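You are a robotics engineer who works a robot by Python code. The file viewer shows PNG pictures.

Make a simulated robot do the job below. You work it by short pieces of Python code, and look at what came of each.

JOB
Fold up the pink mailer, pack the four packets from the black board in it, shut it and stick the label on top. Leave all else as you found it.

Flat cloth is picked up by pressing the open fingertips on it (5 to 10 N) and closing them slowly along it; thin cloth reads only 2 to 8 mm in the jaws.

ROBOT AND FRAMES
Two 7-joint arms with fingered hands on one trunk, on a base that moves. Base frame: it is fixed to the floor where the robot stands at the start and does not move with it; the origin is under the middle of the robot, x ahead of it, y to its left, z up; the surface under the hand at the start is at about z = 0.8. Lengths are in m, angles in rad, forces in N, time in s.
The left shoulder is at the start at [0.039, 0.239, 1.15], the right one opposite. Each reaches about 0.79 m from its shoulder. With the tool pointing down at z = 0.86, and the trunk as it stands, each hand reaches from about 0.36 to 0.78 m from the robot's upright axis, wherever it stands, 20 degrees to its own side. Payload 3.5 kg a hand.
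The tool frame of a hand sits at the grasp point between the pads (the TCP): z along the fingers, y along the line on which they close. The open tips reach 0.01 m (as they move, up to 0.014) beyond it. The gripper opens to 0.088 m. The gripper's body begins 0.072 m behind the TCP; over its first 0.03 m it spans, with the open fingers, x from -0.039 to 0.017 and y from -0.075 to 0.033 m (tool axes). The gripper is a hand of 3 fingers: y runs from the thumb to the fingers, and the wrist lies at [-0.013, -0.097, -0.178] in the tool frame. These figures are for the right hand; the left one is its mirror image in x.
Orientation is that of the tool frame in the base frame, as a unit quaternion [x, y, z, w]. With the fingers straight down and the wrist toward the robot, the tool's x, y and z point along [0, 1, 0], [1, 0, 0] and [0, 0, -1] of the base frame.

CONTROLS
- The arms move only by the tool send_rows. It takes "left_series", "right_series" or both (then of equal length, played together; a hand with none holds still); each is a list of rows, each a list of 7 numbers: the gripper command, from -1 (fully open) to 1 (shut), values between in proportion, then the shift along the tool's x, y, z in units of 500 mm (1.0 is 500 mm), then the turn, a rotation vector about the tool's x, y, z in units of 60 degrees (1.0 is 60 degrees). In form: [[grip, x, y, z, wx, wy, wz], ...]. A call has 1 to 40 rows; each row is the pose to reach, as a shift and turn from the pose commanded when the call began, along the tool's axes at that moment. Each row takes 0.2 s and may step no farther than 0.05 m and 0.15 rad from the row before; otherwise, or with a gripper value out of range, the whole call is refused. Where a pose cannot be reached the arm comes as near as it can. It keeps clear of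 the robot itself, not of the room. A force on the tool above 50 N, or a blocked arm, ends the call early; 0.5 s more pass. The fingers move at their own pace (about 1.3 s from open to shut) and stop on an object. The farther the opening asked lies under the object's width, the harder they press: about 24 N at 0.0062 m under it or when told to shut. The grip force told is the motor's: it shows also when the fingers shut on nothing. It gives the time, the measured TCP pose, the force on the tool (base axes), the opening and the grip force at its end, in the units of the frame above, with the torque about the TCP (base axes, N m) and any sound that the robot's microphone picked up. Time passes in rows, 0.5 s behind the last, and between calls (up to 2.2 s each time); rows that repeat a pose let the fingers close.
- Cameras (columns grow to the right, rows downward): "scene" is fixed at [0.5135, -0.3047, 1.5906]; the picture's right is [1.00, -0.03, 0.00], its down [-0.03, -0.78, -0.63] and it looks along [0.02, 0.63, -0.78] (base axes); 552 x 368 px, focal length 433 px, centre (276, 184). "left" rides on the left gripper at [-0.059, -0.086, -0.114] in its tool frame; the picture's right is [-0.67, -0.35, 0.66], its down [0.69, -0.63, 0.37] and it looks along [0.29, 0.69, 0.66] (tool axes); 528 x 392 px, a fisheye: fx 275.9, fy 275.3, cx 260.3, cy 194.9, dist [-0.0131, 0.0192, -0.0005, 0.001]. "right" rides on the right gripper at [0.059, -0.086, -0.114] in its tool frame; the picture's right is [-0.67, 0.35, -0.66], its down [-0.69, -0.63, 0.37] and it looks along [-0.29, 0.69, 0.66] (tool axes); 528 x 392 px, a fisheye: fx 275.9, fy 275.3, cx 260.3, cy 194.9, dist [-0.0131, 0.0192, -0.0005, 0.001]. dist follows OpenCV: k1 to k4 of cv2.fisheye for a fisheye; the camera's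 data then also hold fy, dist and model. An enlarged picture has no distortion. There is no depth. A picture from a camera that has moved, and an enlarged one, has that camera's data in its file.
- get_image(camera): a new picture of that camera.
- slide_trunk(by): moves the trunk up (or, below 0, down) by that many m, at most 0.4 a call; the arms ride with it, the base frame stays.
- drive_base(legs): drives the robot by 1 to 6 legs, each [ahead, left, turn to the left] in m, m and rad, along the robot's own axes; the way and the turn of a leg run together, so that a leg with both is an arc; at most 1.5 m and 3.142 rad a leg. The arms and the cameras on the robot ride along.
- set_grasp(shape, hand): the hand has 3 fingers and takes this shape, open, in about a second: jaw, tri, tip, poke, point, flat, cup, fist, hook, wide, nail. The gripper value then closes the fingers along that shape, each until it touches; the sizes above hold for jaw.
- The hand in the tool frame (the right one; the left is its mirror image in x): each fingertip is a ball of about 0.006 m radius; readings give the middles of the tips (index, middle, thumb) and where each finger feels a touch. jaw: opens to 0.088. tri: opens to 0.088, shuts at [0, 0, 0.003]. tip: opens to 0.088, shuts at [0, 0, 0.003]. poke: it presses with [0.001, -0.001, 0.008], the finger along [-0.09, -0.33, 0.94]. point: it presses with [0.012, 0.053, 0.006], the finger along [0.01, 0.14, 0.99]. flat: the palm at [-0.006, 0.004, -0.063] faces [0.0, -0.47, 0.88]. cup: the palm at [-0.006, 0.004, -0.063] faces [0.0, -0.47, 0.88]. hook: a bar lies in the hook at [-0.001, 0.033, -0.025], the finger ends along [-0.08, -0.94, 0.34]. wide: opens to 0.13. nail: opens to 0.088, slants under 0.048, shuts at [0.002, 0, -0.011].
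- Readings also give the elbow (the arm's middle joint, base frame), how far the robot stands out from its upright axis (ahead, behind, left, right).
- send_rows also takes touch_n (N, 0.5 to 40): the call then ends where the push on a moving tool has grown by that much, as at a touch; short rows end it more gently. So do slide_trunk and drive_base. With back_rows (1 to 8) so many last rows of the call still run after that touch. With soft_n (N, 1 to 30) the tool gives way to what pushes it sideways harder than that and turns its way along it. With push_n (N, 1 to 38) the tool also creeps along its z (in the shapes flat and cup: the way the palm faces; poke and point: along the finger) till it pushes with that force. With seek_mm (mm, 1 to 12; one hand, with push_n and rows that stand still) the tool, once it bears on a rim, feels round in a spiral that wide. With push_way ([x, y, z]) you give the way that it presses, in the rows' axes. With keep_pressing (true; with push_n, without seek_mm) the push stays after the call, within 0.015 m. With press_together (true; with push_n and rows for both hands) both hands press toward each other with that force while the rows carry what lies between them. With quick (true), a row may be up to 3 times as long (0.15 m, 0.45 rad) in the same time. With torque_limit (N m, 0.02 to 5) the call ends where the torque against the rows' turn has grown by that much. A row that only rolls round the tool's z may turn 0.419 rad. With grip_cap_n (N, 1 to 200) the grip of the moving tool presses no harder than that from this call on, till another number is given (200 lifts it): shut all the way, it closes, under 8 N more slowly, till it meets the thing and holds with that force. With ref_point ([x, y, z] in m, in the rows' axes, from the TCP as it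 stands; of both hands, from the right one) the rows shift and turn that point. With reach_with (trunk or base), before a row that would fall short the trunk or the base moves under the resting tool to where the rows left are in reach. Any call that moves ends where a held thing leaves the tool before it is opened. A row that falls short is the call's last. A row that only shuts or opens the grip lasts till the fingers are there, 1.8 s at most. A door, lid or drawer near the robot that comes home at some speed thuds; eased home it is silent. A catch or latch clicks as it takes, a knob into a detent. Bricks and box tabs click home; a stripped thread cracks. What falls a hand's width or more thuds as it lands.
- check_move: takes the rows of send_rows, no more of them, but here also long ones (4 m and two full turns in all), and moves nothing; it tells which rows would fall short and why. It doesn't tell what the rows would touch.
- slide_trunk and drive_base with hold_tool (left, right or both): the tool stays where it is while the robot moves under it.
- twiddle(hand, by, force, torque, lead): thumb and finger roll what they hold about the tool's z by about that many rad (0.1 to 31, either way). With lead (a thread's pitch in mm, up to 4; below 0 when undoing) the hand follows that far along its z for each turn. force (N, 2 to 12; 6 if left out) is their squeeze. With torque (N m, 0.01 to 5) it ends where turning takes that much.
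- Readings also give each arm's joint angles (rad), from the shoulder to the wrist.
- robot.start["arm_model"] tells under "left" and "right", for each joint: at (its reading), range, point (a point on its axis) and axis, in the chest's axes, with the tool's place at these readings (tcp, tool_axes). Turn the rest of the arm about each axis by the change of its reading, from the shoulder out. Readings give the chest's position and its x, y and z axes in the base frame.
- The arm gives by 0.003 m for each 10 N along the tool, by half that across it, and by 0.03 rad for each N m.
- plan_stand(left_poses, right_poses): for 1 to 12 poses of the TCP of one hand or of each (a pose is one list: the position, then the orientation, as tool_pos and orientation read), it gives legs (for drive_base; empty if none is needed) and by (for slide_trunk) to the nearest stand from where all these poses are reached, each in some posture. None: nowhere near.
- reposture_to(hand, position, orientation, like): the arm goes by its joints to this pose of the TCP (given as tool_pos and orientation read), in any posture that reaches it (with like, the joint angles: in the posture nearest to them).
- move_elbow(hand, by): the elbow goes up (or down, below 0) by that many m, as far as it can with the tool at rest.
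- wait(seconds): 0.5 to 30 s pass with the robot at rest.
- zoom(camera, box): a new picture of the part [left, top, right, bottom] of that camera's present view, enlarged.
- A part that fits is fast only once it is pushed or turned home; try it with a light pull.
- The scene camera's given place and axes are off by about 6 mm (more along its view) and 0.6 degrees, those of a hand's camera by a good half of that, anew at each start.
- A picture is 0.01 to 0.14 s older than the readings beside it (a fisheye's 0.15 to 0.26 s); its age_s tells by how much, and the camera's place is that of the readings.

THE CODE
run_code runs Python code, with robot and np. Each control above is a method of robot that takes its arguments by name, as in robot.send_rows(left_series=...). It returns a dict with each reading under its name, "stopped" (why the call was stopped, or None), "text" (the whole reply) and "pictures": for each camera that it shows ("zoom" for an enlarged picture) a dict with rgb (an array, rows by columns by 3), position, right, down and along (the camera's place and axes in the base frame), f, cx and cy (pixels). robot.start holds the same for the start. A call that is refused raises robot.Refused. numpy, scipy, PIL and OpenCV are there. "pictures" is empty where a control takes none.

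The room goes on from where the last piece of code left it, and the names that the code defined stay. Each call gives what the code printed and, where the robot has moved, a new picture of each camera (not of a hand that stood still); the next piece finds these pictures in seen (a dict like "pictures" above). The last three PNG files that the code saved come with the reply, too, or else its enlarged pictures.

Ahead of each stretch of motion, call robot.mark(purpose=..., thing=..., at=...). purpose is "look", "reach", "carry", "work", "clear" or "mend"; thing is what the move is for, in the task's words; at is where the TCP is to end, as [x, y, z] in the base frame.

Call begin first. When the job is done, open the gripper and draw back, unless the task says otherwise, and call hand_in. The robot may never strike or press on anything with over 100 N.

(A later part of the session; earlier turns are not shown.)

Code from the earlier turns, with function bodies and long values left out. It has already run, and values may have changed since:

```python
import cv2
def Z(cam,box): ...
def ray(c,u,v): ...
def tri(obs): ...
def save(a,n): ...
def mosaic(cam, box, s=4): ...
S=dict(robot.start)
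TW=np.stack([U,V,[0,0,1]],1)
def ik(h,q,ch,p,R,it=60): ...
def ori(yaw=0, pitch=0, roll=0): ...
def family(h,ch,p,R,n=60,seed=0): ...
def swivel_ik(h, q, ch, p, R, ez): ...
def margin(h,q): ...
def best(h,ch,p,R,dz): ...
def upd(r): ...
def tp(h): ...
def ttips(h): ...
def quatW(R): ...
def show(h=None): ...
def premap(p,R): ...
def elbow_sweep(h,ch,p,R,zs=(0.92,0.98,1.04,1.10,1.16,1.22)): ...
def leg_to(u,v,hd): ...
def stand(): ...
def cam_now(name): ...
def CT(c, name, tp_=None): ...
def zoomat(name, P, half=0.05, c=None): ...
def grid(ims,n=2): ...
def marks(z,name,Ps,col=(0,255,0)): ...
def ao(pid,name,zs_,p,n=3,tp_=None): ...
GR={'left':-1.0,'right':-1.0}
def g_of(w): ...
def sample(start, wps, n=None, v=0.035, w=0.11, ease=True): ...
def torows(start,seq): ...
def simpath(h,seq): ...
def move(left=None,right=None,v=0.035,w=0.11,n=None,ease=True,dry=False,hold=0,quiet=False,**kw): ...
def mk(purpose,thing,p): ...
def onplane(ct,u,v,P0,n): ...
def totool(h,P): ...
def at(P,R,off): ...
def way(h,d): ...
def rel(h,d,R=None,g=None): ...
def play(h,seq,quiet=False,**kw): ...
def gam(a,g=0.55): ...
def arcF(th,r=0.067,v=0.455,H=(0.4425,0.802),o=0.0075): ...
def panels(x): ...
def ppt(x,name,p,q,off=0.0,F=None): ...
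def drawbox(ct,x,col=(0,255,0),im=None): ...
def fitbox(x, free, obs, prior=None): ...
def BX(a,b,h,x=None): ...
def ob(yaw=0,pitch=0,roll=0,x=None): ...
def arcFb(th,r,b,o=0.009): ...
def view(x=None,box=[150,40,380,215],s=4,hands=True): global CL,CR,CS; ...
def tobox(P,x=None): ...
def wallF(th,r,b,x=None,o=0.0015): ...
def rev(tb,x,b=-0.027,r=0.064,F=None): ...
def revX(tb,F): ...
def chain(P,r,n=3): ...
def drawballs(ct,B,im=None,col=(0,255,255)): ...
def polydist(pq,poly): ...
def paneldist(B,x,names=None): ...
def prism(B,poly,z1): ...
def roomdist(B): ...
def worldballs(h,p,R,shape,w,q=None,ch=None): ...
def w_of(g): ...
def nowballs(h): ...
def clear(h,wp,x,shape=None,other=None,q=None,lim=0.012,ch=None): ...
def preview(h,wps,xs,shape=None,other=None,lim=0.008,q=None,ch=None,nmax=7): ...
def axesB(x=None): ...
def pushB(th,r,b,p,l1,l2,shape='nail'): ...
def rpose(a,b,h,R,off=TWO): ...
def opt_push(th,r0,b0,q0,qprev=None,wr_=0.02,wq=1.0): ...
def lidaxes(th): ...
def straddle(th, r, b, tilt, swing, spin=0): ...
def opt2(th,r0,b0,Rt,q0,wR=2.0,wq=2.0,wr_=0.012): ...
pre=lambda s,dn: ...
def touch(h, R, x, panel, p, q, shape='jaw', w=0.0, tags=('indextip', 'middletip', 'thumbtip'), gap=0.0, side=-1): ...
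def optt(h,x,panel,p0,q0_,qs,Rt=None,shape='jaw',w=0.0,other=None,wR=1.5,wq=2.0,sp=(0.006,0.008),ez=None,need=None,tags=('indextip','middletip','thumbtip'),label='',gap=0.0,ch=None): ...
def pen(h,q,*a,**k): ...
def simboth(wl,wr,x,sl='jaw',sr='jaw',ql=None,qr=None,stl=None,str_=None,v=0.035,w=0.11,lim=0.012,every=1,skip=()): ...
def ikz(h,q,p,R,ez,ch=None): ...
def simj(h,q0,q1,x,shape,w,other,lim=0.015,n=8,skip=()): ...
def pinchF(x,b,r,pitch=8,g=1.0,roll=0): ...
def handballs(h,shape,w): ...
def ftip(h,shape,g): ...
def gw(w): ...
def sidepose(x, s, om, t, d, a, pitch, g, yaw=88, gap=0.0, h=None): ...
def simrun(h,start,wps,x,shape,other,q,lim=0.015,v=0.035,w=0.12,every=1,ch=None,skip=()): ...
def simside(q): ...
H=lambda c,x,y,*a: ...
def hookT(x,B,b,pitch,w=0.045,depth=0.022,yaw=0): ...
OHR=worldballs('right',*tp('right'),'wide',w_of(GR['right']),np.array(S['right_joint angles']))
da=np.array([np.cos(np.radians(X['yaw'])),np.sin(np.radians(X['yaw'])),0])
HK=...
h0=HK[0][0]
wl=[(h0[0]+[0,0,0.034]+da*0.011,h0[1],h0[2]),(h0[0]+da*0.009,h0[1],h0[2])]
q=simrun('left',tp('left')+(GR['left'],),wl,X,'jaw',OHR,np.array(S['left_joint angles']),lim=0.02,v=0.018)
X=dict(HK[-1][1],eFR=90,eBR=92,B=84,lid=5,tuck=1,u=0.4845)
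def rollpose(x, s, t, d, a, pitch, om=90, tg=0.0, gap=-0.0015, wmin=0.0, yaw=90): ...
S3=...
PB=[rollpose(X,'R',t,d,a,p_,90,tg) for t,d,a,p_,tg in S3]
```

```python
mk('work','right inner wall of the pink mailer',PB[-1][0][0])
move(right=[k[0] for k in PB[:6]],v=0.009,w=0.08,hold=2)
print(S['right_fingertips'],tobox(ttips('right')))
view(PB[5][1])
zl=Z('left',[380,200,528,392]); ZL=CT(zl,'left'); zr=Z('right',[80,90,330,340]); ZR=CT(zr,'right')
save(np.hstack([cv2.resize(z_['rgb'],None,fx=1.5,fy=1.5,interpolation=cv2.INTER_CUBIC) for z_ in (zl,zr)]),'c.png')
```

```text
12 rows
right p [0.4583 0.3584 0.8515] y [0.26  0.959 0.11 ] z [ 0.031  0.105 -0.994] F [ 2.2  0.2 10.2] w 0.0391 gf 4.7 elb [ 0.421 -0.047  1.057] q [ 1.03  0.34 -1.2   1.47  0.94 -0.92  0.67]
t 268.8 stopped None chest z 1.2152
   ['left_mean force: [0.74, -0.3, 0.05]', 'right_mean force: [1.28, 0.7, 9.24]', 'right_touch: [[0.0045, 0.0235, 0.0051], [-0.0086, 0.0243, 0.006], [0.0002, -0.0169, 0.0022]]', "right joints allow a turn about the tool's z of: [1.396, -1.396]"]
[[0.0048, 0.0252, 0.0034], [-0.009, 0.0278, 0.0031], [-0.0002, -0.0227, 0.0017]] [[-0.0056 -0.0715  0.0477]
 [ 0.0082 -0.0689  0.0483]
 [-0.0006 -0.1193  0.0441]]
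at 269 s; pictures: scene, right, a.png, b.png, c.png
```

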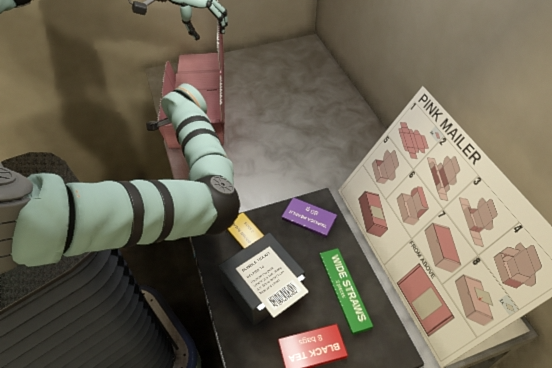

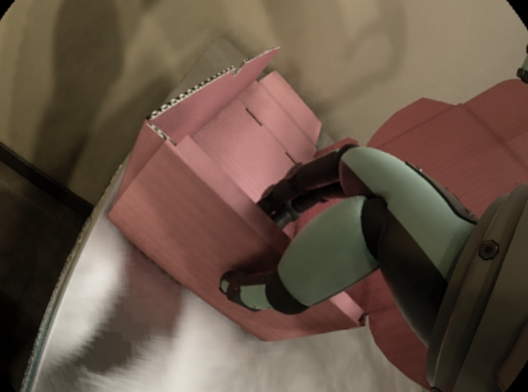

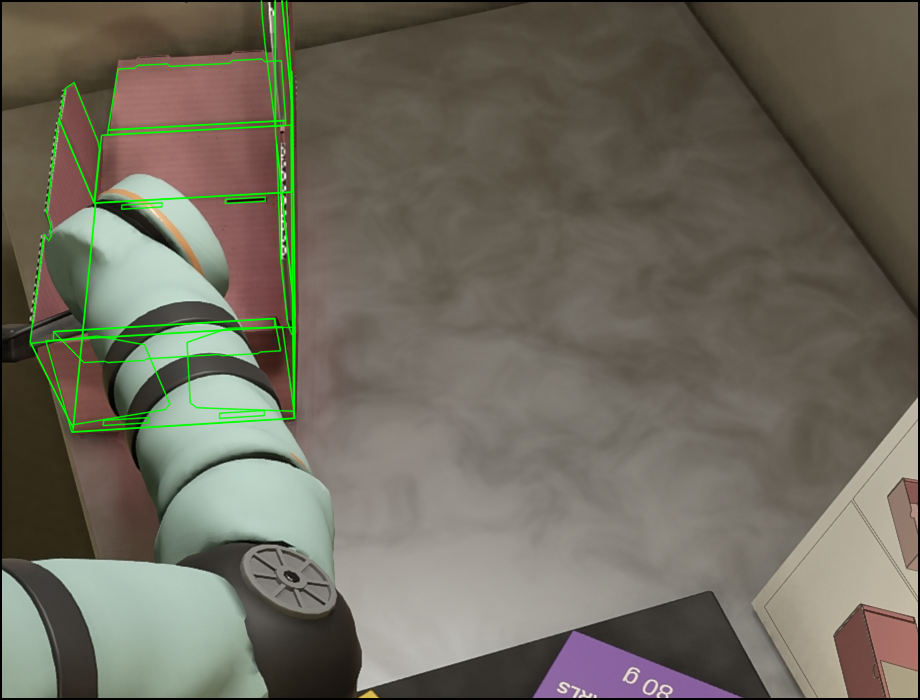

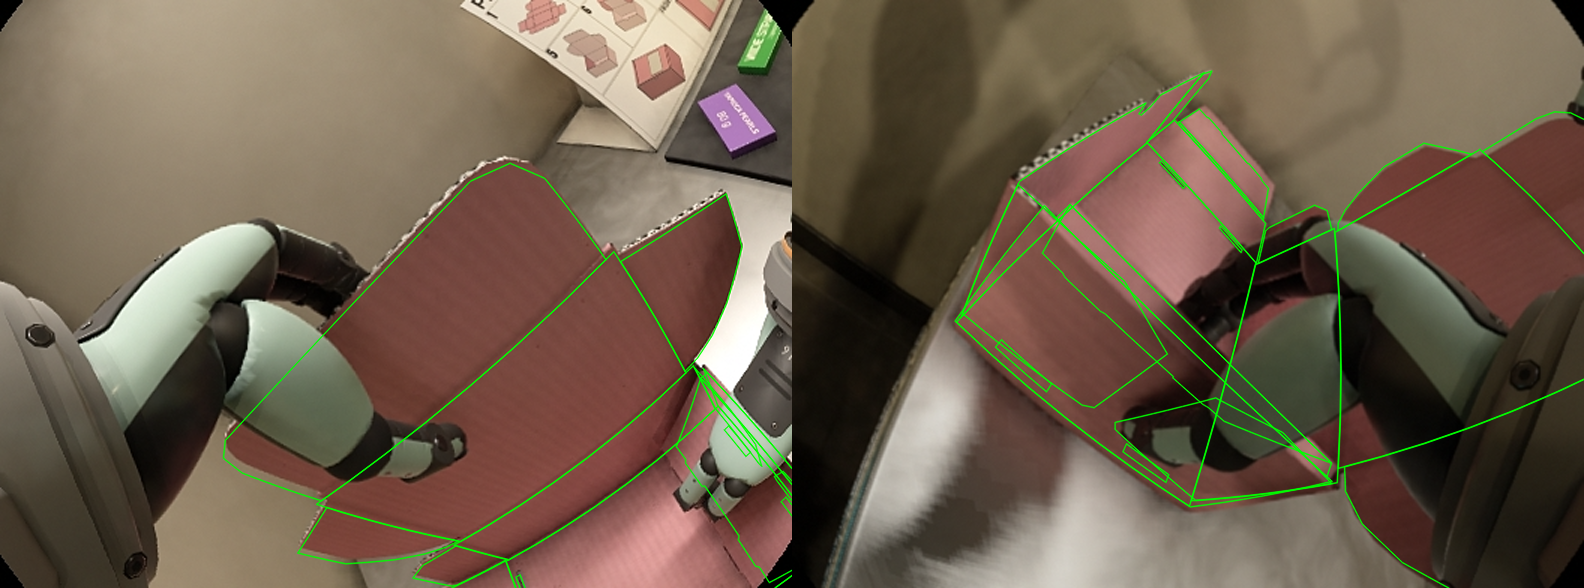

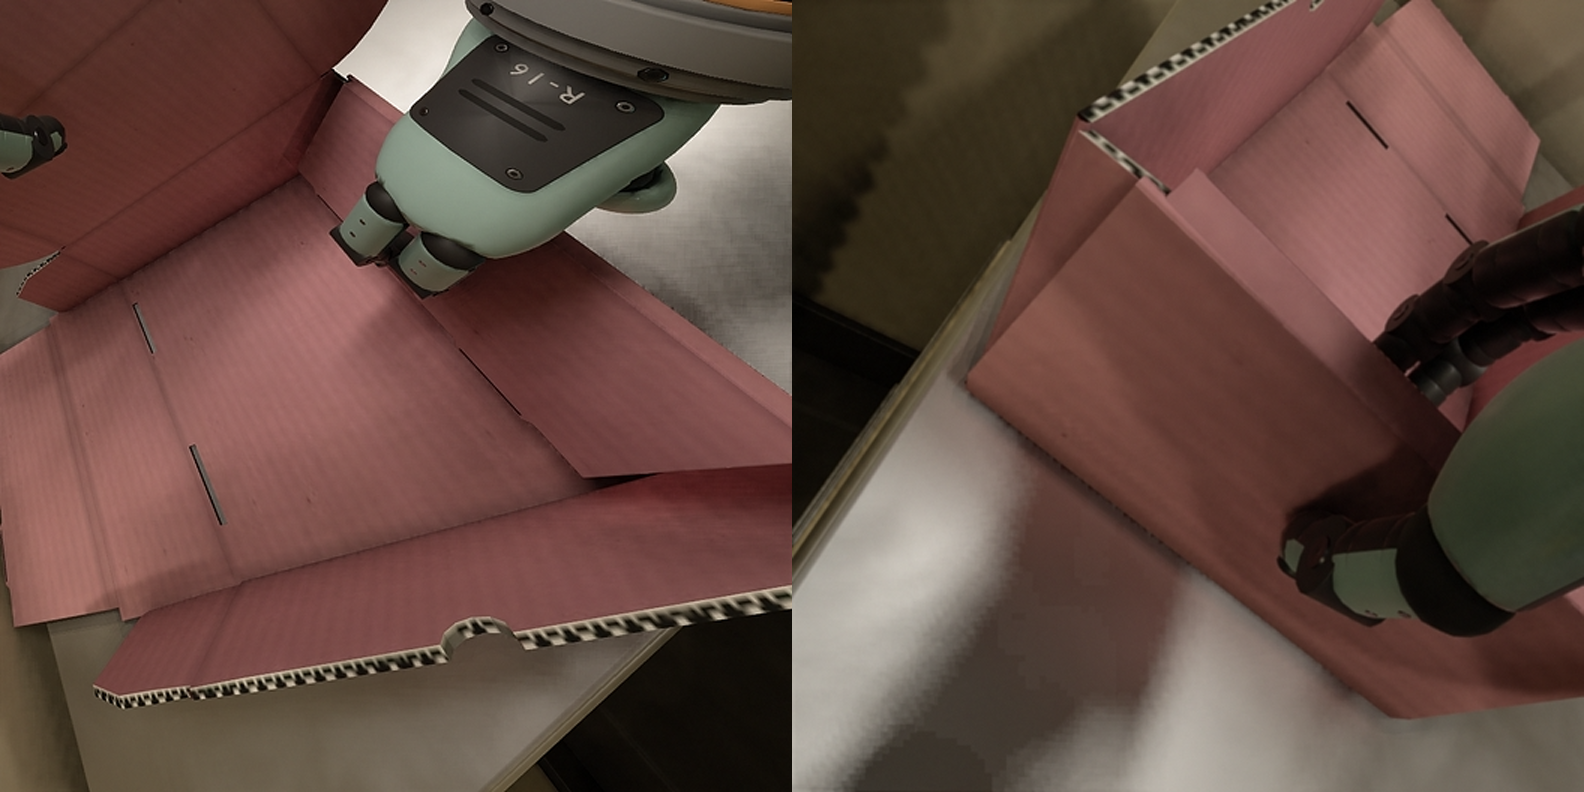

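```python
S4=[(156,0.045,0.001,3,0.0),(168,0.045,0.0,0,0.0),(178,0.045,0.0,-1,0.0)]
PC=[rollpose(X,'R',t,d,a,p_,90,tg) for t,d,a,p_,tg in S4]
print(tobox(tp('right')[0]),[(np.round(tobox(k[0][0]),4),round(k[2],4)) for k in PC])
e=PC[-1][0]; db=np.array([-np.sin(np.radians(X['yaw'])),np.cos(np.radians(X['yaw'])),0])
wps=[(k[0][0]+db*0.001+[0,0,0.001],k[0][1],k[0][2]) for k in PC]
seq=sample(tp('right')+(GR['right'],),wps,n=6,ease=False)
seq+=[(seq[-1][0],seq[-1][1],1.0)]*3
r=play('right',seq); print(r['text'])
print(tobox(ttips('right')))
zl=Z('left',[380,200,528,392]); ZL=CT(zl,'left'); zr=Z('right',[80,90,330,340]); ZR=CT(zr,'right')
save(np.hstack([cv2.resize(z_['rgb'],None,fx=1.5,fy=1.5,interpolation=cv2.INTER_CUBIC) for z_ in (zl,zr)]),'c.png')
```

```text
[-0.0008 -0.0969  0.0483] [(array([-0.0015, -0.102 ,  0.0435]), 0.0279), (array([-0.0025, -0.1061,  0.0397]), 0.0193), (array([-0.0025, -0.1098,  0.0372]), 0.0115)]
right p [0.4512 0.3488 0.8414] y [ 0.265  0.964 -0.016] z [-0.005 -0.015 -1.   ] F [1.  2.6 9. ] w 0.0406 gf 5.4 elb [ 0.427 -0.032  1.064] q [ 1.07  0.32 -1.24  1.43  1.07 -1.03  0.69]
t 270.8 stopped None chest z 1.2152
   touch [[0.0051, 0.0248, 0.0051], [-0.0111, 0.0259, 0.0073], [0.0003, -0.0168, 0.0011]] []
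time: 270.8
left_tool_pos: [0.3834, 0.5709, 1.0574]
left_orientation: [0.683, 0.72, 0.089, 0.085]
left_force: [-0.4, 0.2, -0.8]
left_mean force: [0.29, -0.18, -0.15]
left_moment: [-0.02, 0.03, 0.05]
left_grip_width: 0.045
left_gripper_force: 0.0
left_shape: jaw
left_fingertips: [[-0.0054, 0.0289, 0.0036], [0.0085, 0.0288, 0.004], [-0.0006, -0.03, 0.0022]]
left_joint angles: [1.042, 0.958, -0.77, 1.792, 1.342, -1.119, 0.707]
left_elbow: [-0.031, 0.6221, 1.1504]
right_tool_pos: [0.3222, 0.4706, 0.8414]
right_orientation: [-0.022, 1.0, -0.008, 0.0]
right_force: [0.1, 2.8, 9.0]
right_mean force: [0.31, 3.71, 10.48]
right_moment: [0.22, 0.02, 0.01]
right_grip_width: 0.0406
right_gripper_force: 5.4
right_shape: wide
right_fingertips: [[0.0053, 0.027, 0.0027], [-0.0098, 0.0289, 0.0025], [-0.0001, -0.0214, 0.0019]]
right_touch: [[0.0051, 0.0248, 0.0051], [-0.0111, 0.0259, 0.0073], [0.0003, -0.0168, 0.0011]]
right_joint angles: [1.07, 0.318, -1.236, 1.429, 1.068, -1.03, 0.691]
right_elbow: [0.4158, 0.1006, 1.0643]
right joints allow a turn about the tool's z of: [1.571, -1.222]
trunk travel left (down, up): [-0.29, 0.164]
robot x, y, heading: [0.013, 0.1194, 0.651]
stands out: [0.619, 0.264, 0.506, 0.32]
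chest position: [0.0082, 0.1144, 1.2152]
chest axes: [[0.7912, 0.607, -0.0748], [-0.6088, 0.7934, -0.001], [0.0588, 0.0463, 0.9972]]
[[-0.0103 -0.0811  0.0351]
 [ 0.0048 -0.0792  0.0352]
 [-0.0051 -0.1295  0.0366]]
at 271 s; pictures: scene, right, c.png
```

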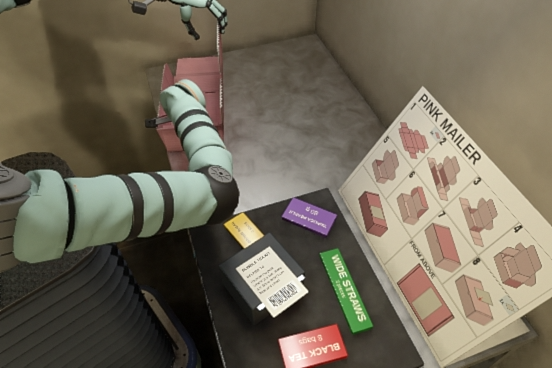

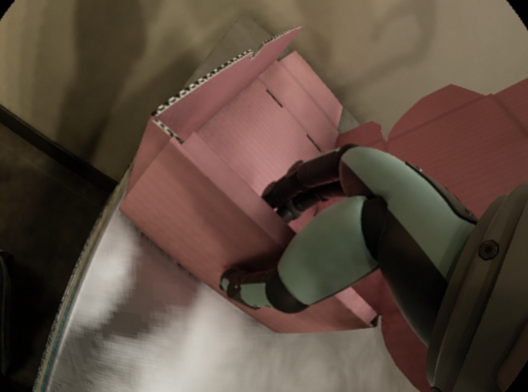

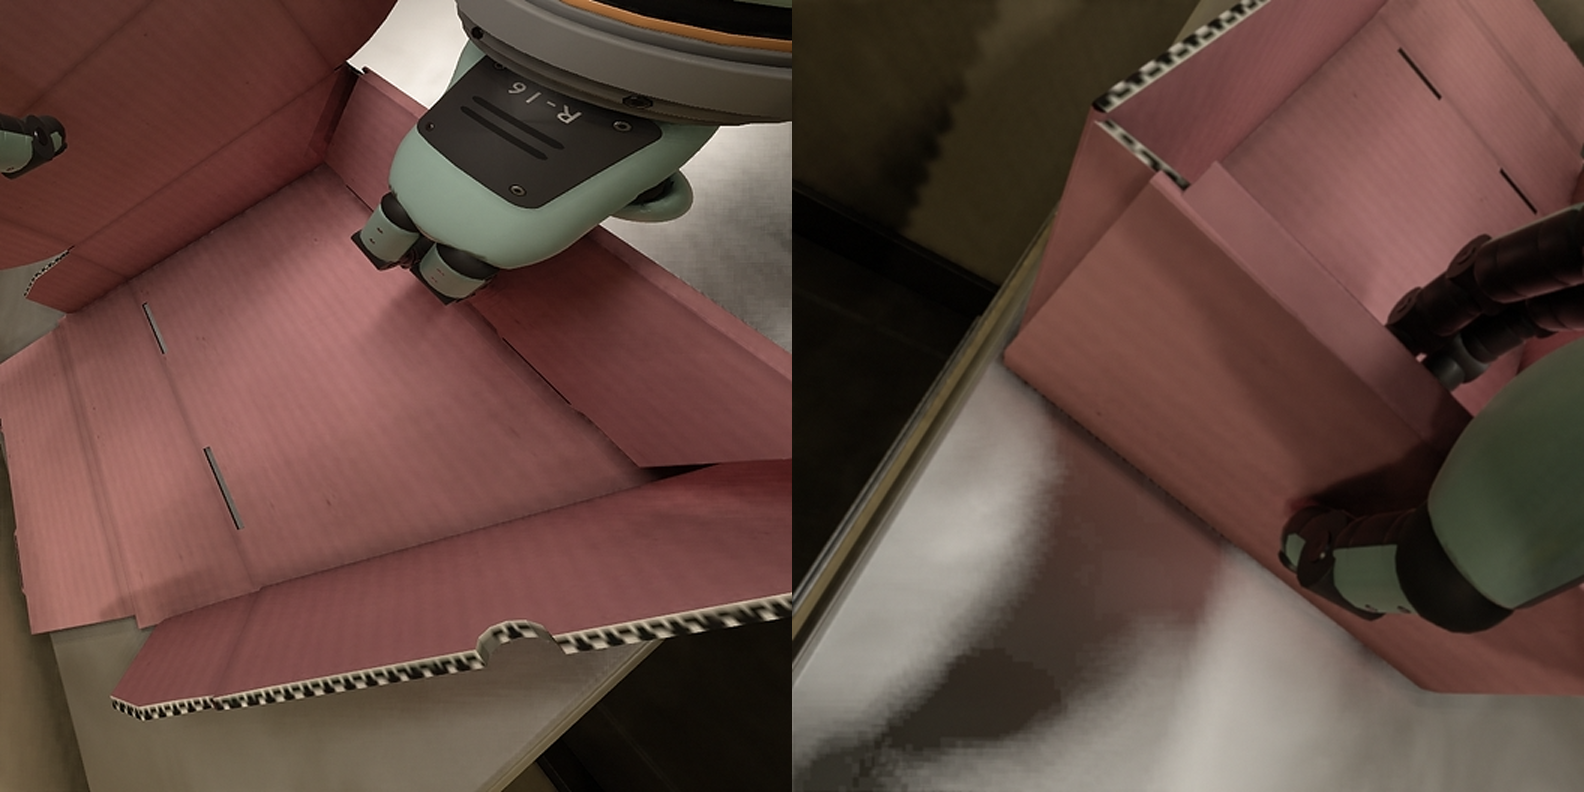

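```python
r=upd(robot.send_rows(right_series=[[1,0,0,0,0,0,0]]*2,grip_cap_n=200)); GR['right']=1.0; show('right'); print([l for l in r['text'].split('\n') if not l.startswith(('left_','right_','chest','robot','stands','trunk'))],S['right_touch'])
print(tobox(ttips('right')))
zl=Z('left',[380,200,528,392]); ZL=CT(zl,'left'); zr=Z('right',[80,90,330,340]); ZR=CT(zr,'right')
save(np.hstack([cv2.resize(z_['rgb'],None,fx=1.5,fy=1.5,interpolation=cv2.INTER_CUBIC) for z_ in (zl,zr)]),'c.png')
```

```text
right p [0.4513 0.3489 0.8413] y [ 0.265  0.964 -0.016] z [-0.005 -0.015 -1.   ] F [1.6 2.8 9.2] w 0.0406 gf 5.0 elb [ 0.427 -0.032  1.064] q [ 1.07  0.32 -1.24  1.43  1.07 -1.03  0.69]
t 271.2 stopped None chest z 1.2152
['time: 271.2', "right joints allow a turn about the tool's z of: [1.571, -1.222]"] [[0.0045, 0.025, 0.0043], [-0.0112, 0.0261, 0.0067], [0.0004, -0.0168, 0.0023]]
[[-0.0103 -0.081   0.035 ]
 [ 0.0048 -0.0791  0.0351]
 [-0.0051 -0.1294  0.0365]]
at 271 s; pictures: scene, c.png
```

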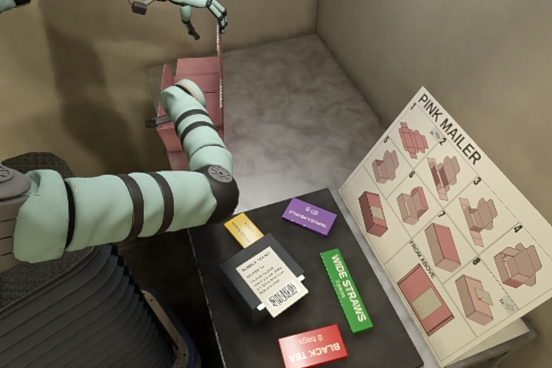

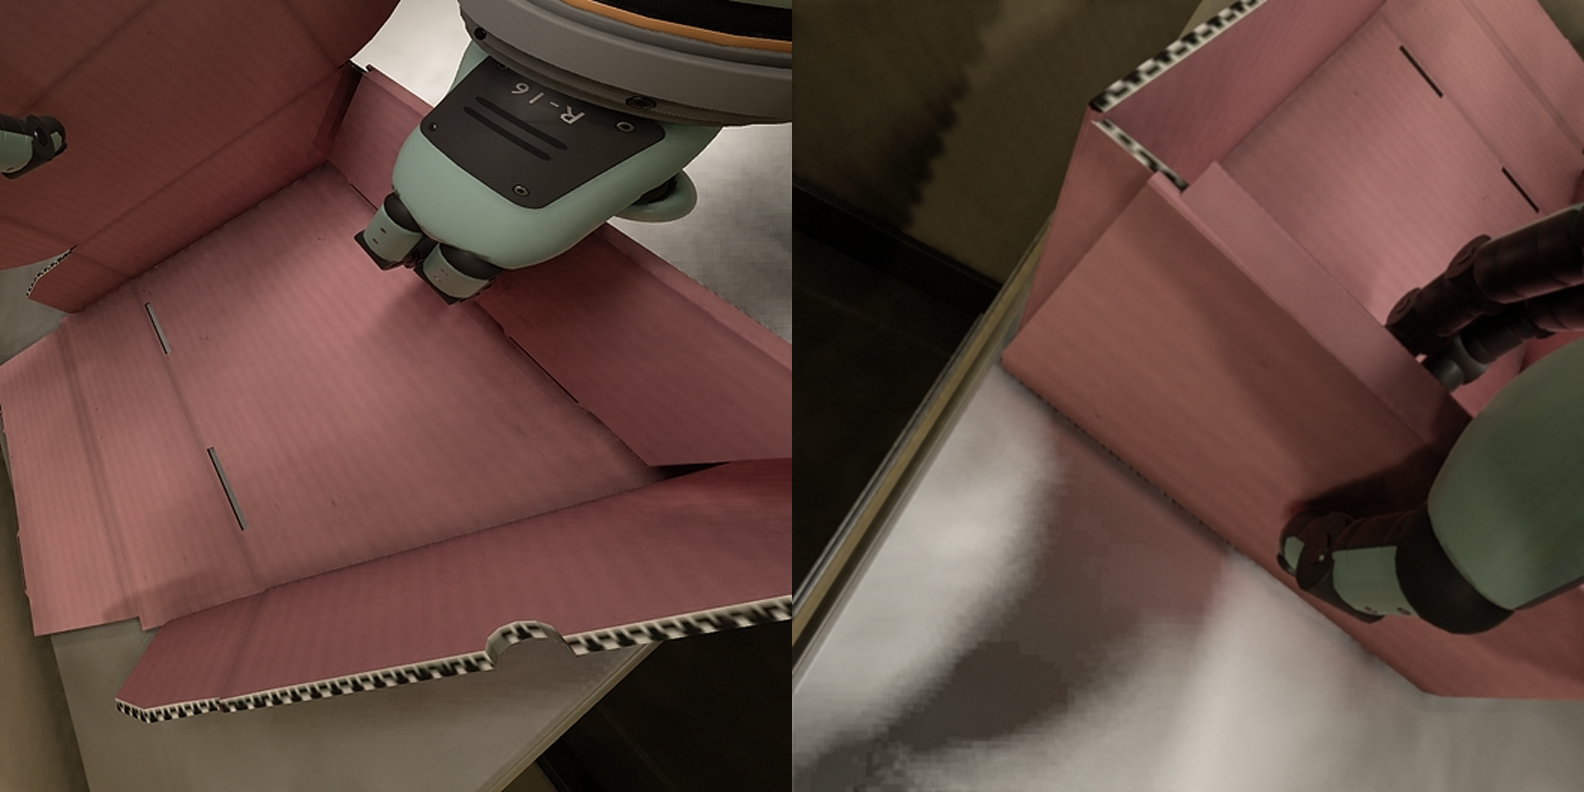

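```python
p,R=tp('right'); p1=p+db*0.002+[0,0,0.004]
play('right',[(p1,R,gw(0.046)),(p1,R,gw(0.046))]); print(S['right_fingertips'])
r=upd(robot.send_rows(right_series=[[1,0,0,0,0,0,0]]*2)); GR['right']=1.0; show('right'); print([l for l in r['text'].split('\n') if not l.startswith(('left_','right_','chest','robot','stands','trunk'))],S['right_touch'])
print(tobox(ttips('right')))
zl=Z('left',[380,200,528,392]); ZL=CT(zl,'left'); zr=Z('right',[80,90,330,340]); ZR=CT(zr,'right')
save(np.hstack([cv2.resize(z_['rgb'],None,fx=1.5,fy=1.5,interpolation=cv2.INTER_CUBIC) for z_ in (zl,zr)]),'c.png')
```

```text
right p [0.4547 0.3495 0.8416] y [ 0.265  0.964 -0.024] z [-0.007 -0.023 -1.   ] F [-0.8  0.7  2.1] w 0.044 gf 0.2 elb [ 0.427 -0.029  1.066] q [ 1.08  0.31 -1.24  1.42  1.08 -1.04  0.69]
t 272.1 stopped None chest z 1.2148
   touch [[0.0049, 0.0261, 0.0056], None, None] []
[[0.0049, 0.0298, 0.0022], [-0.0084, 0.0319, 0.0039], [0.0001, -0.0246, 0.0015]]
right p [0.4528 0.3474 0.8429] y [ 0.263  0.964 -0.022] z [-0.006 -0.021 -1.   ] F [-0.3  0.5 -0.3] w 0.0304 gf 24.2 elb [ 0.426 -0.033  1.065] q [ 1.08  0.32 -1.24  1.43  1.08 -1.04  0.69]
t 273.6 stopped None chest z 1.2149
['time: 273.6', "right joints allow a turn about the tool's z of: [1.571, -1.222]"] [[0.0035, 0.0216, 0.0046], [-0.0109, 0.0238, 0.0084], [0.0001, -0.0133, 0.0021]]
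[[-0.0073 -0.0851  0.0362]
 [ 0.0065 -0.0833  0.0368]
 [-0.0034 -0.1258  0.0378]]
at 274 s; pictures: scene, right, c.png
```

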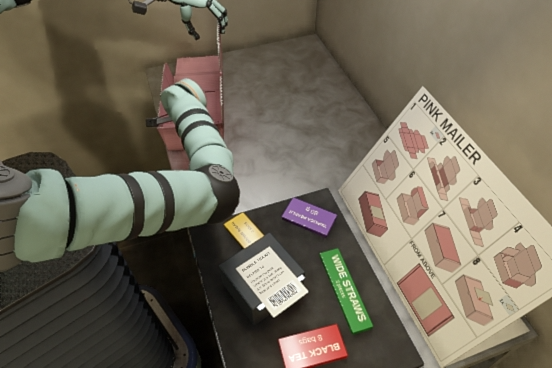

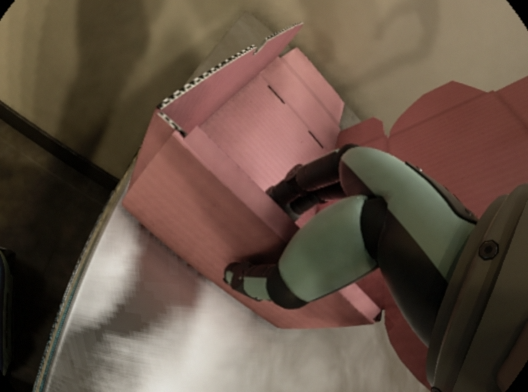

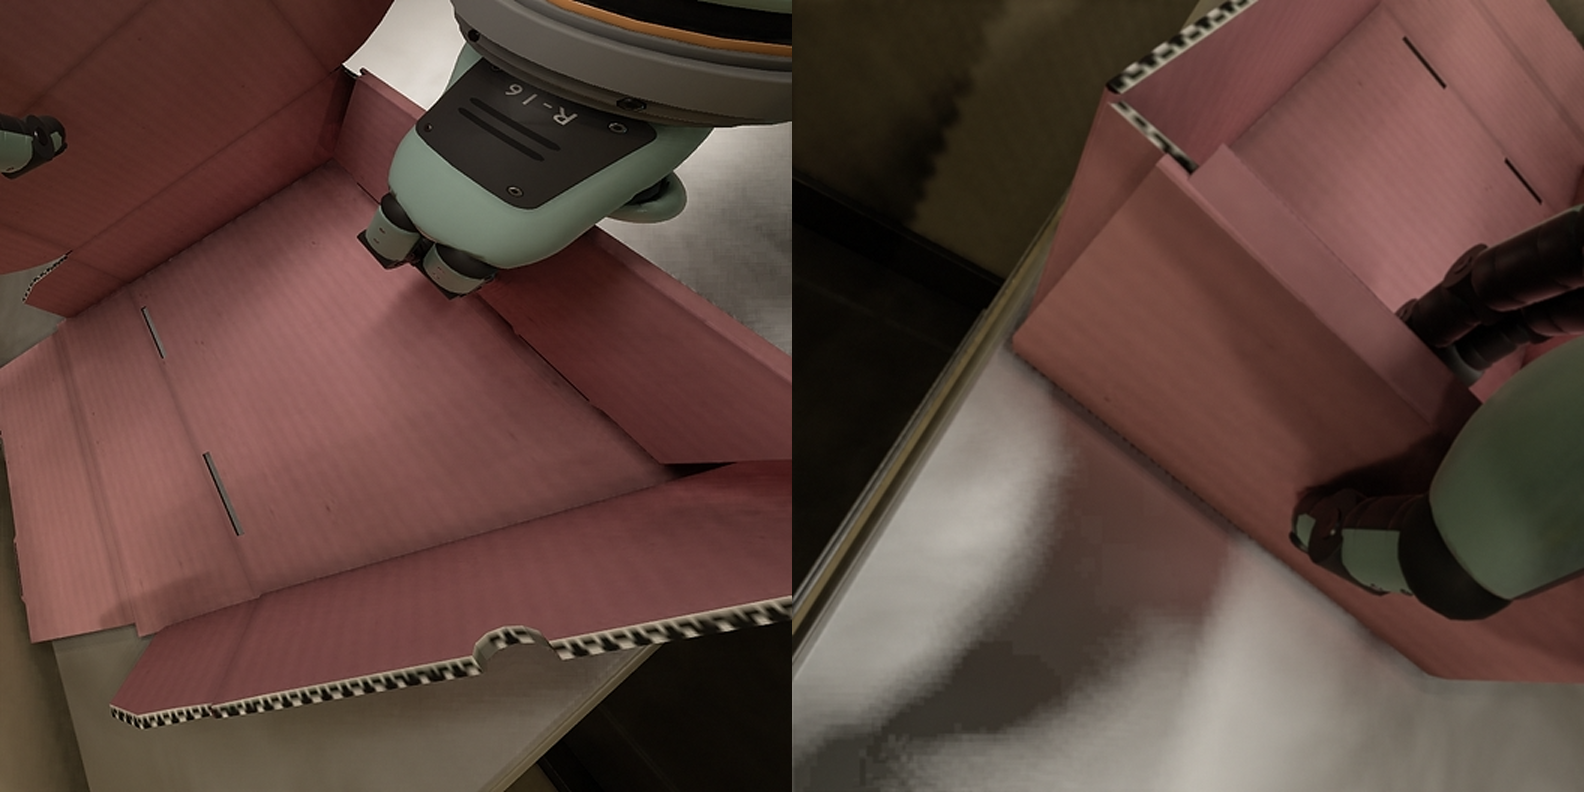

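```python
_pan0=panels
def panels(x):
    F=_pan0(x)
    for s in 'RL':
        if 't1'+s in x:
            def hinge(o,d,l,n,t): return (o,d*np.cos(t)+n*np.sin(t),l,n*np.cos(t)-d*np.sin(t))
            o,d,l,m=F['o'+s]; F['s'+s]=hinge(o+0.0787*d,d,l,m,np.radians(x['t1'+s]))
            o,d,l,m=F['s'+s]; F['i'+s]=hinge(o+0.006*d,d,l,m,np.radians(x['t'+s]-x['t1'+s]))
    return F
def zz(name,box,s=1.5):
    z=Z(name,box); c=CT(z,name); c=dict(c,rgb=cv2.resize(z['rgb'],None,fx=s,fy=s,interpolation=cv2.INTER_CUBIC),f=c['f']*s,cx=(c['cx']+0.5)*s-0.5,cy=(c['cy']+0.5)*s-0.5)
    if 'fy' in c and c['fy'] is not None: c['fy']=c['fy']*s
    return c
ZA=zz('right',[140,95,220,175]); ZB=zz('right',[335,275,415,355]); save(np.hstack([ZA['rgb'],ZB['rgb']]),'a.png')
ZC=zz('left',[430,230,490,300]); ZD=zz('left',[465,320,528,392]); save(np.hstack([ZC['rgb'],ZD['rgb']]),'b.png')
CS=CT(mosaic('scene',[150,70,240,160],8),'scene'); save(CS['rgb'],'c.png')
```

```text
at 274 s; pictures: a.png, b.png, c.png
```

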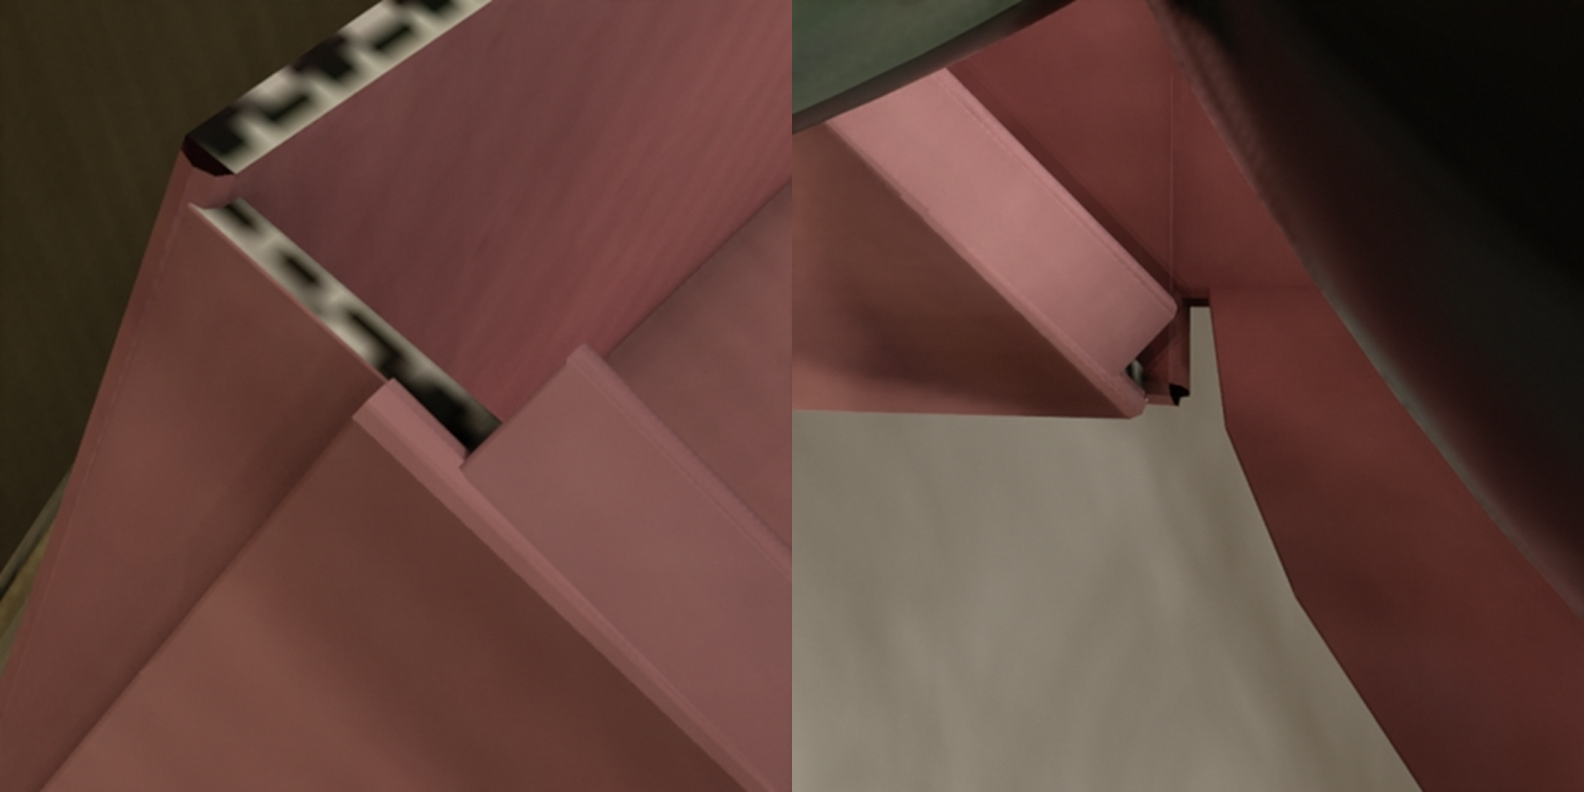

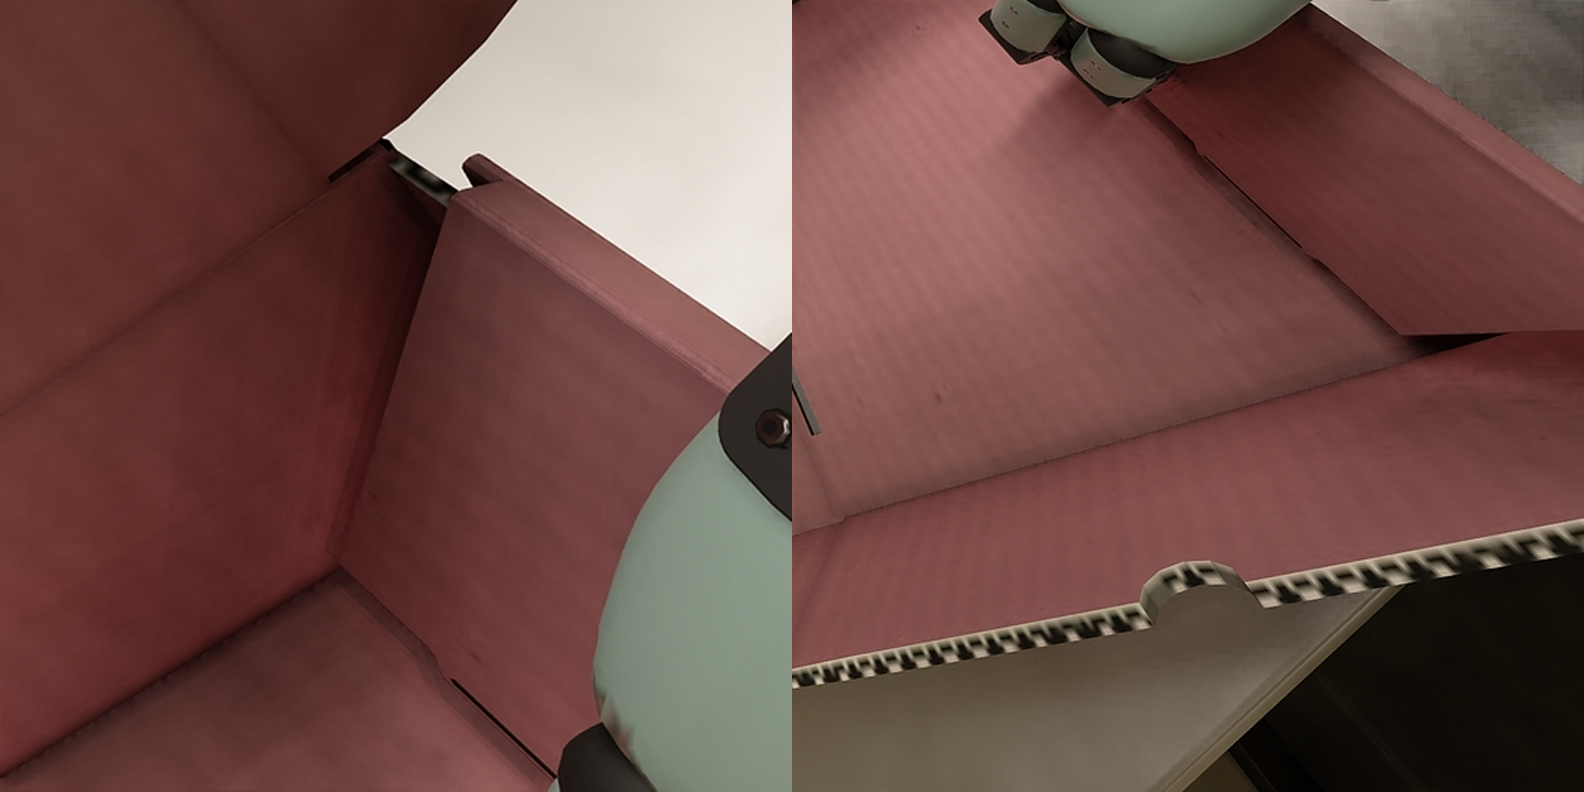

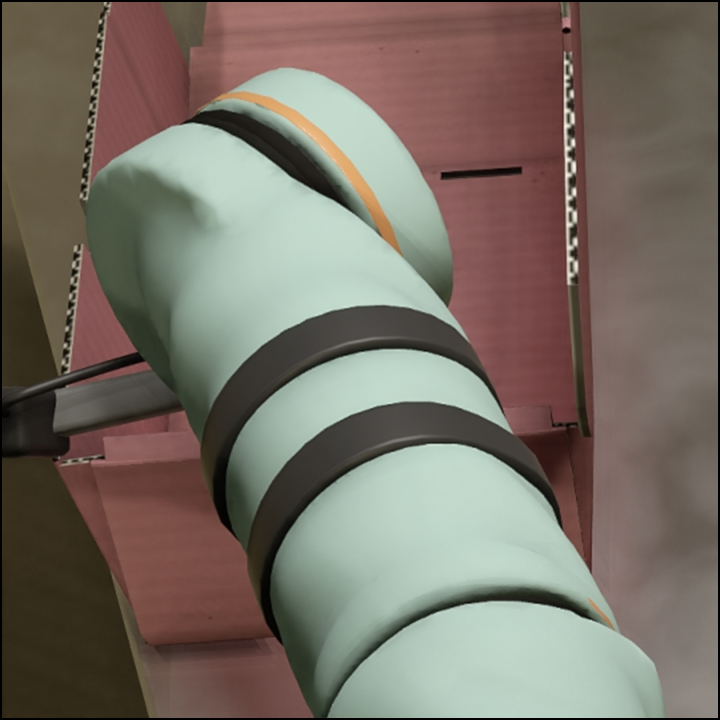

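```python
obs=[(CS,481,173,'base',0.0367,0.107),(CS,191,47,'oL',0.0787,-0.0705),(CS,58,457,'F',0.0763,-0.11,-0.0015),(CS,150,644,'oR',0,-0.0705,-0.002),(ZA,187,140,'F',0.0763,-0.11,-0.003),(ZA,236,173,'F',0.0763,-0.11),(ZB,1211-792,300,'B',0.0775,-0.103),(ZC,330,178,'B',0.0775,-0.103),(ZD,1203-792,570,'F',0.0653,0),(ZD,816-792,433,'base',-0.051,0.107),(ZD,842-792,518,'F',0,0.11)]
x2=fitbox(dict(X,oR=90,tR=160),['u','v','yaw','B','F'],obs)
def onA(c,px,py,a,x):
    d=ray(c,px,py); o=c['position']; t=(a-tobox(o,x)[0])/(tobox(o+d,x)[0]-tobox(o,x)[0]); return np.round(tobox(o+t*d,x),4)
print('outer top back',tobox(tri([(ZB,1135-792,415),(ZC,473,155)])[0] if isinstance(tri([(ZB,1135-792,415),(ZC,473,155)]),tuple) else tri([(ZB,1135-792,415),(ZC,473,155)]),x2))
for nm,c,px,py,a in [('outer top front',ZA,355,415,-0.0705),('outer top front2',ZA,392,380,-0.0705),('strip outer front',ZA,465,465,-0.066),('strip inner front',ZA,585,345,-0.066),('strip inner back',ZB,1176-792,305,0.066),('strip outer back',ZB,1125-792,370,0.066),('inner top back',ZC,450,200,0.066),('inner bot back',ZC,341,567,0.063),('inner bot front',ZD,1402-792,334,-0.063),('tab',ZC,452,680,0.048),('tab',ZD,1301-792,246,-0.048),('tab',ZD,1198-792,152,-0.025)]:
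    print(nm,onA(c,px,py,a,x2))
print(tobox(ttips('right'),x2))
```

```text
{'u': 0.4836, 'v': 0.4436, 'z': 0.8032, 'yaw': -14.2, 'F': 80.4, 'pitch': 0, 'roll': 0, 'B': 85.0, 'lid': 5, 'eBR': 92, 'eFR': 90, 'oR': 90, 'tR': 160, 'tuck': 1} res mm [2.3 1.6 2.7 1.3 2.  2.3 3.4 1.6 3.  1.8 2.9]
outer top back [ 0.0687 -0.116   0.0792]
outer top front [-0.0705 -0.1411  0.1083]
outer top front2 [-0.0705 -0.1399  0.1088]
strip outer front [-0.066  -0.1828  0.1564]
strip inner front [-0.066  -0.183   0.1563]
strip inner back [ 0.066  -0.1086  0.0835]
strip outer back [ 0.066  -0.1136  0.0796]
inner top back [ 0.066  -0.1103  0.08  ]
inner bot back [ 0.063  -0.072   0.0155]
inner bot front [-0.063  -0.0714  0.0277]
tab [ 0.048  -0.0711  0.0097]
tab [-0.048  -0.075  -0.2398]
tab [-0.025  -0.0702  0.008 ]
[[-0.0099 -0.0769  0.0362]
 [ 0.0039 -0.0753  0.0368]
 [-0.0067 -0.1176  0.0378]]
at 274 s; pictures: none, as the robot has not moved
```

```python
X=dict(x2,tR=150)
def regrip(h,w):
    upd(robot.send_rows(**{h+'_series':[[gw(w),0,0,0,0,0,0]]})); w0=S[h+'_grip_width']
    r=upd(robot.send_rows(**{h+'_series':[[1,0,0,0,0,0,0]]*2})); GR[h]=1.0
    print('eased to',w0); show(h); print([l for l in r['text'].split('\n') if not l.startswith(('left','right','chest','robot','stands','trunk','time'))],S[h+'_touch']); print(tobox(ttips(h)))
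regrip('right',0.034)
ZC=zz('left',[430,230,490,300]); ZD=zz('left',[465,320,528,392]); save(np.hstack([ZC['rgb'],ZD['rgb']]),'b.png')
```

```text
eased to 0.0356
right p [0.4531 0.3479 0.8414] y [ 0.263  0.964 -0.024] z [-0.007 -0.023 -1.   ] F [-0.6 -0.5  0.1] w 0.0293 gf 24.2 elb [ 0.425 -0.032  1.069] q [ 1.08  0.32 -1.24  1.42  1.08 -1.04  0.69]
t 275.2 stopped None chest z 1.2149
[] [[0.004, 0.0208, 0.0041], [-0.0114, 0.0224, 0.0071], [-0.0002, -0.0118, 0.0021]]
[[-0.0094 -0.0787  0.0344]
 [ 0.0029 -0.0752  0.0344]
 [-0.0058 -0.1157  0.0359]]
at 275 s; pictures: scene, b.png
```

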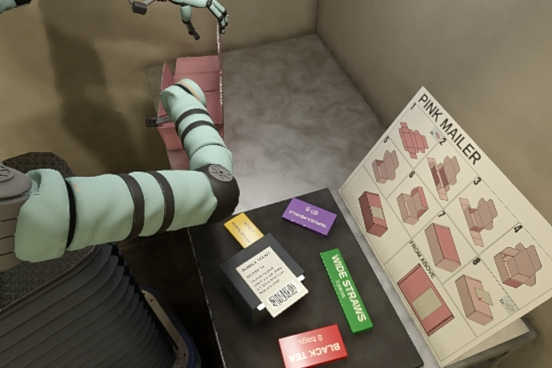

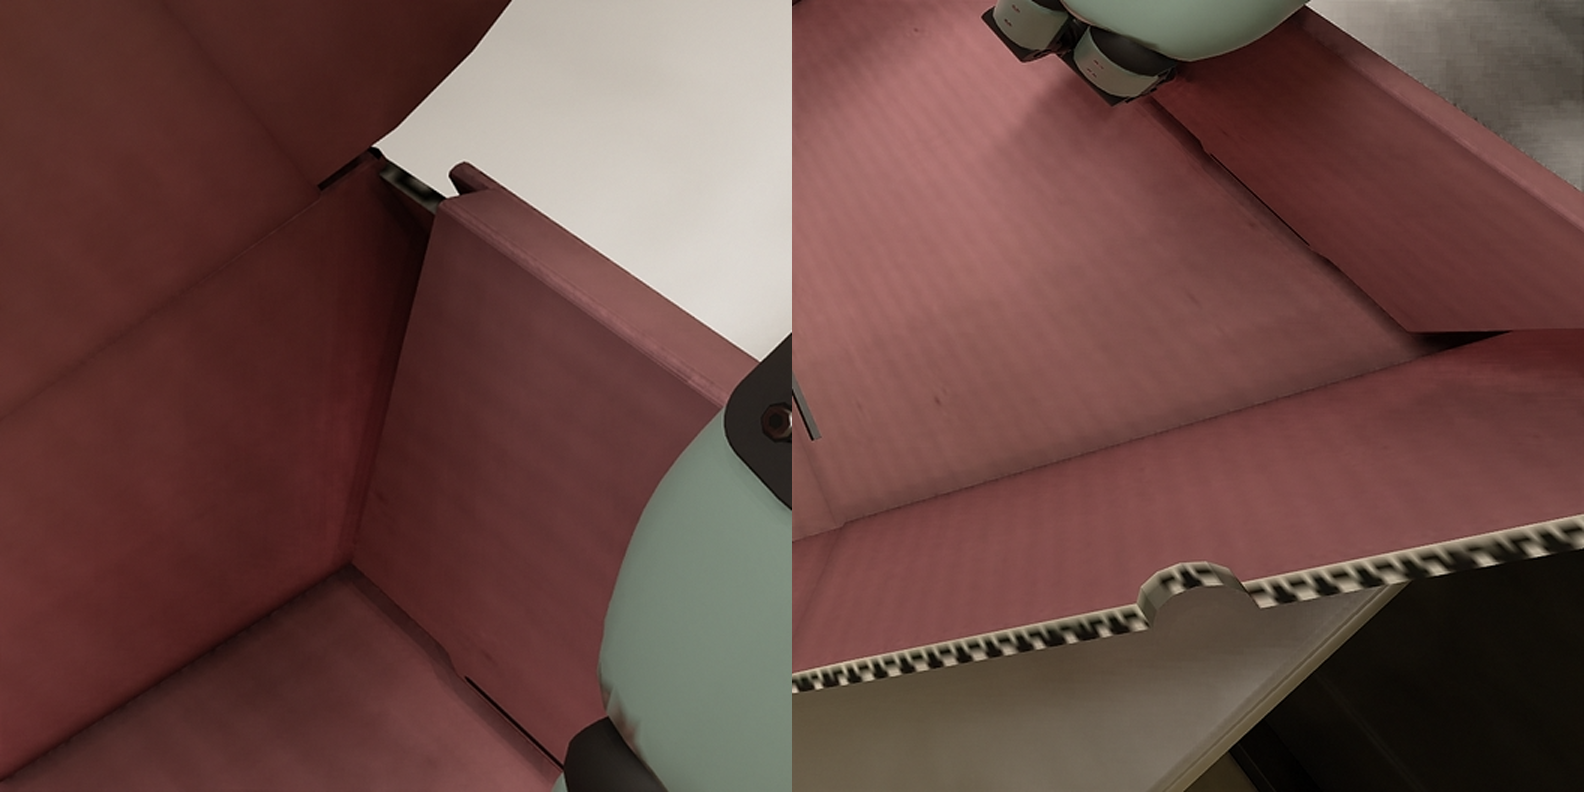

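```python
ZA=zz('right',[150,100,210,160]); ZB=zz('right',[350,290,400,340]); save(np.hstack([ZA['rgb'],ZB['rgb']]),'a.png')
ZC=zz('left',[452,234,482,264]); CS=CT(mosaic('scene',[152,115,182,135],26.4),'scene'); CS3=CT(mosaic('scene',[205,112,235,132],26.4),'scene')
save(ZC['rgb'],'b.png'); save(np.hstack([CS['rgb'],CS3['rgb']]),'c.png')
```

```text
at 275 s; pictures: a.png, b.png, c.png
```

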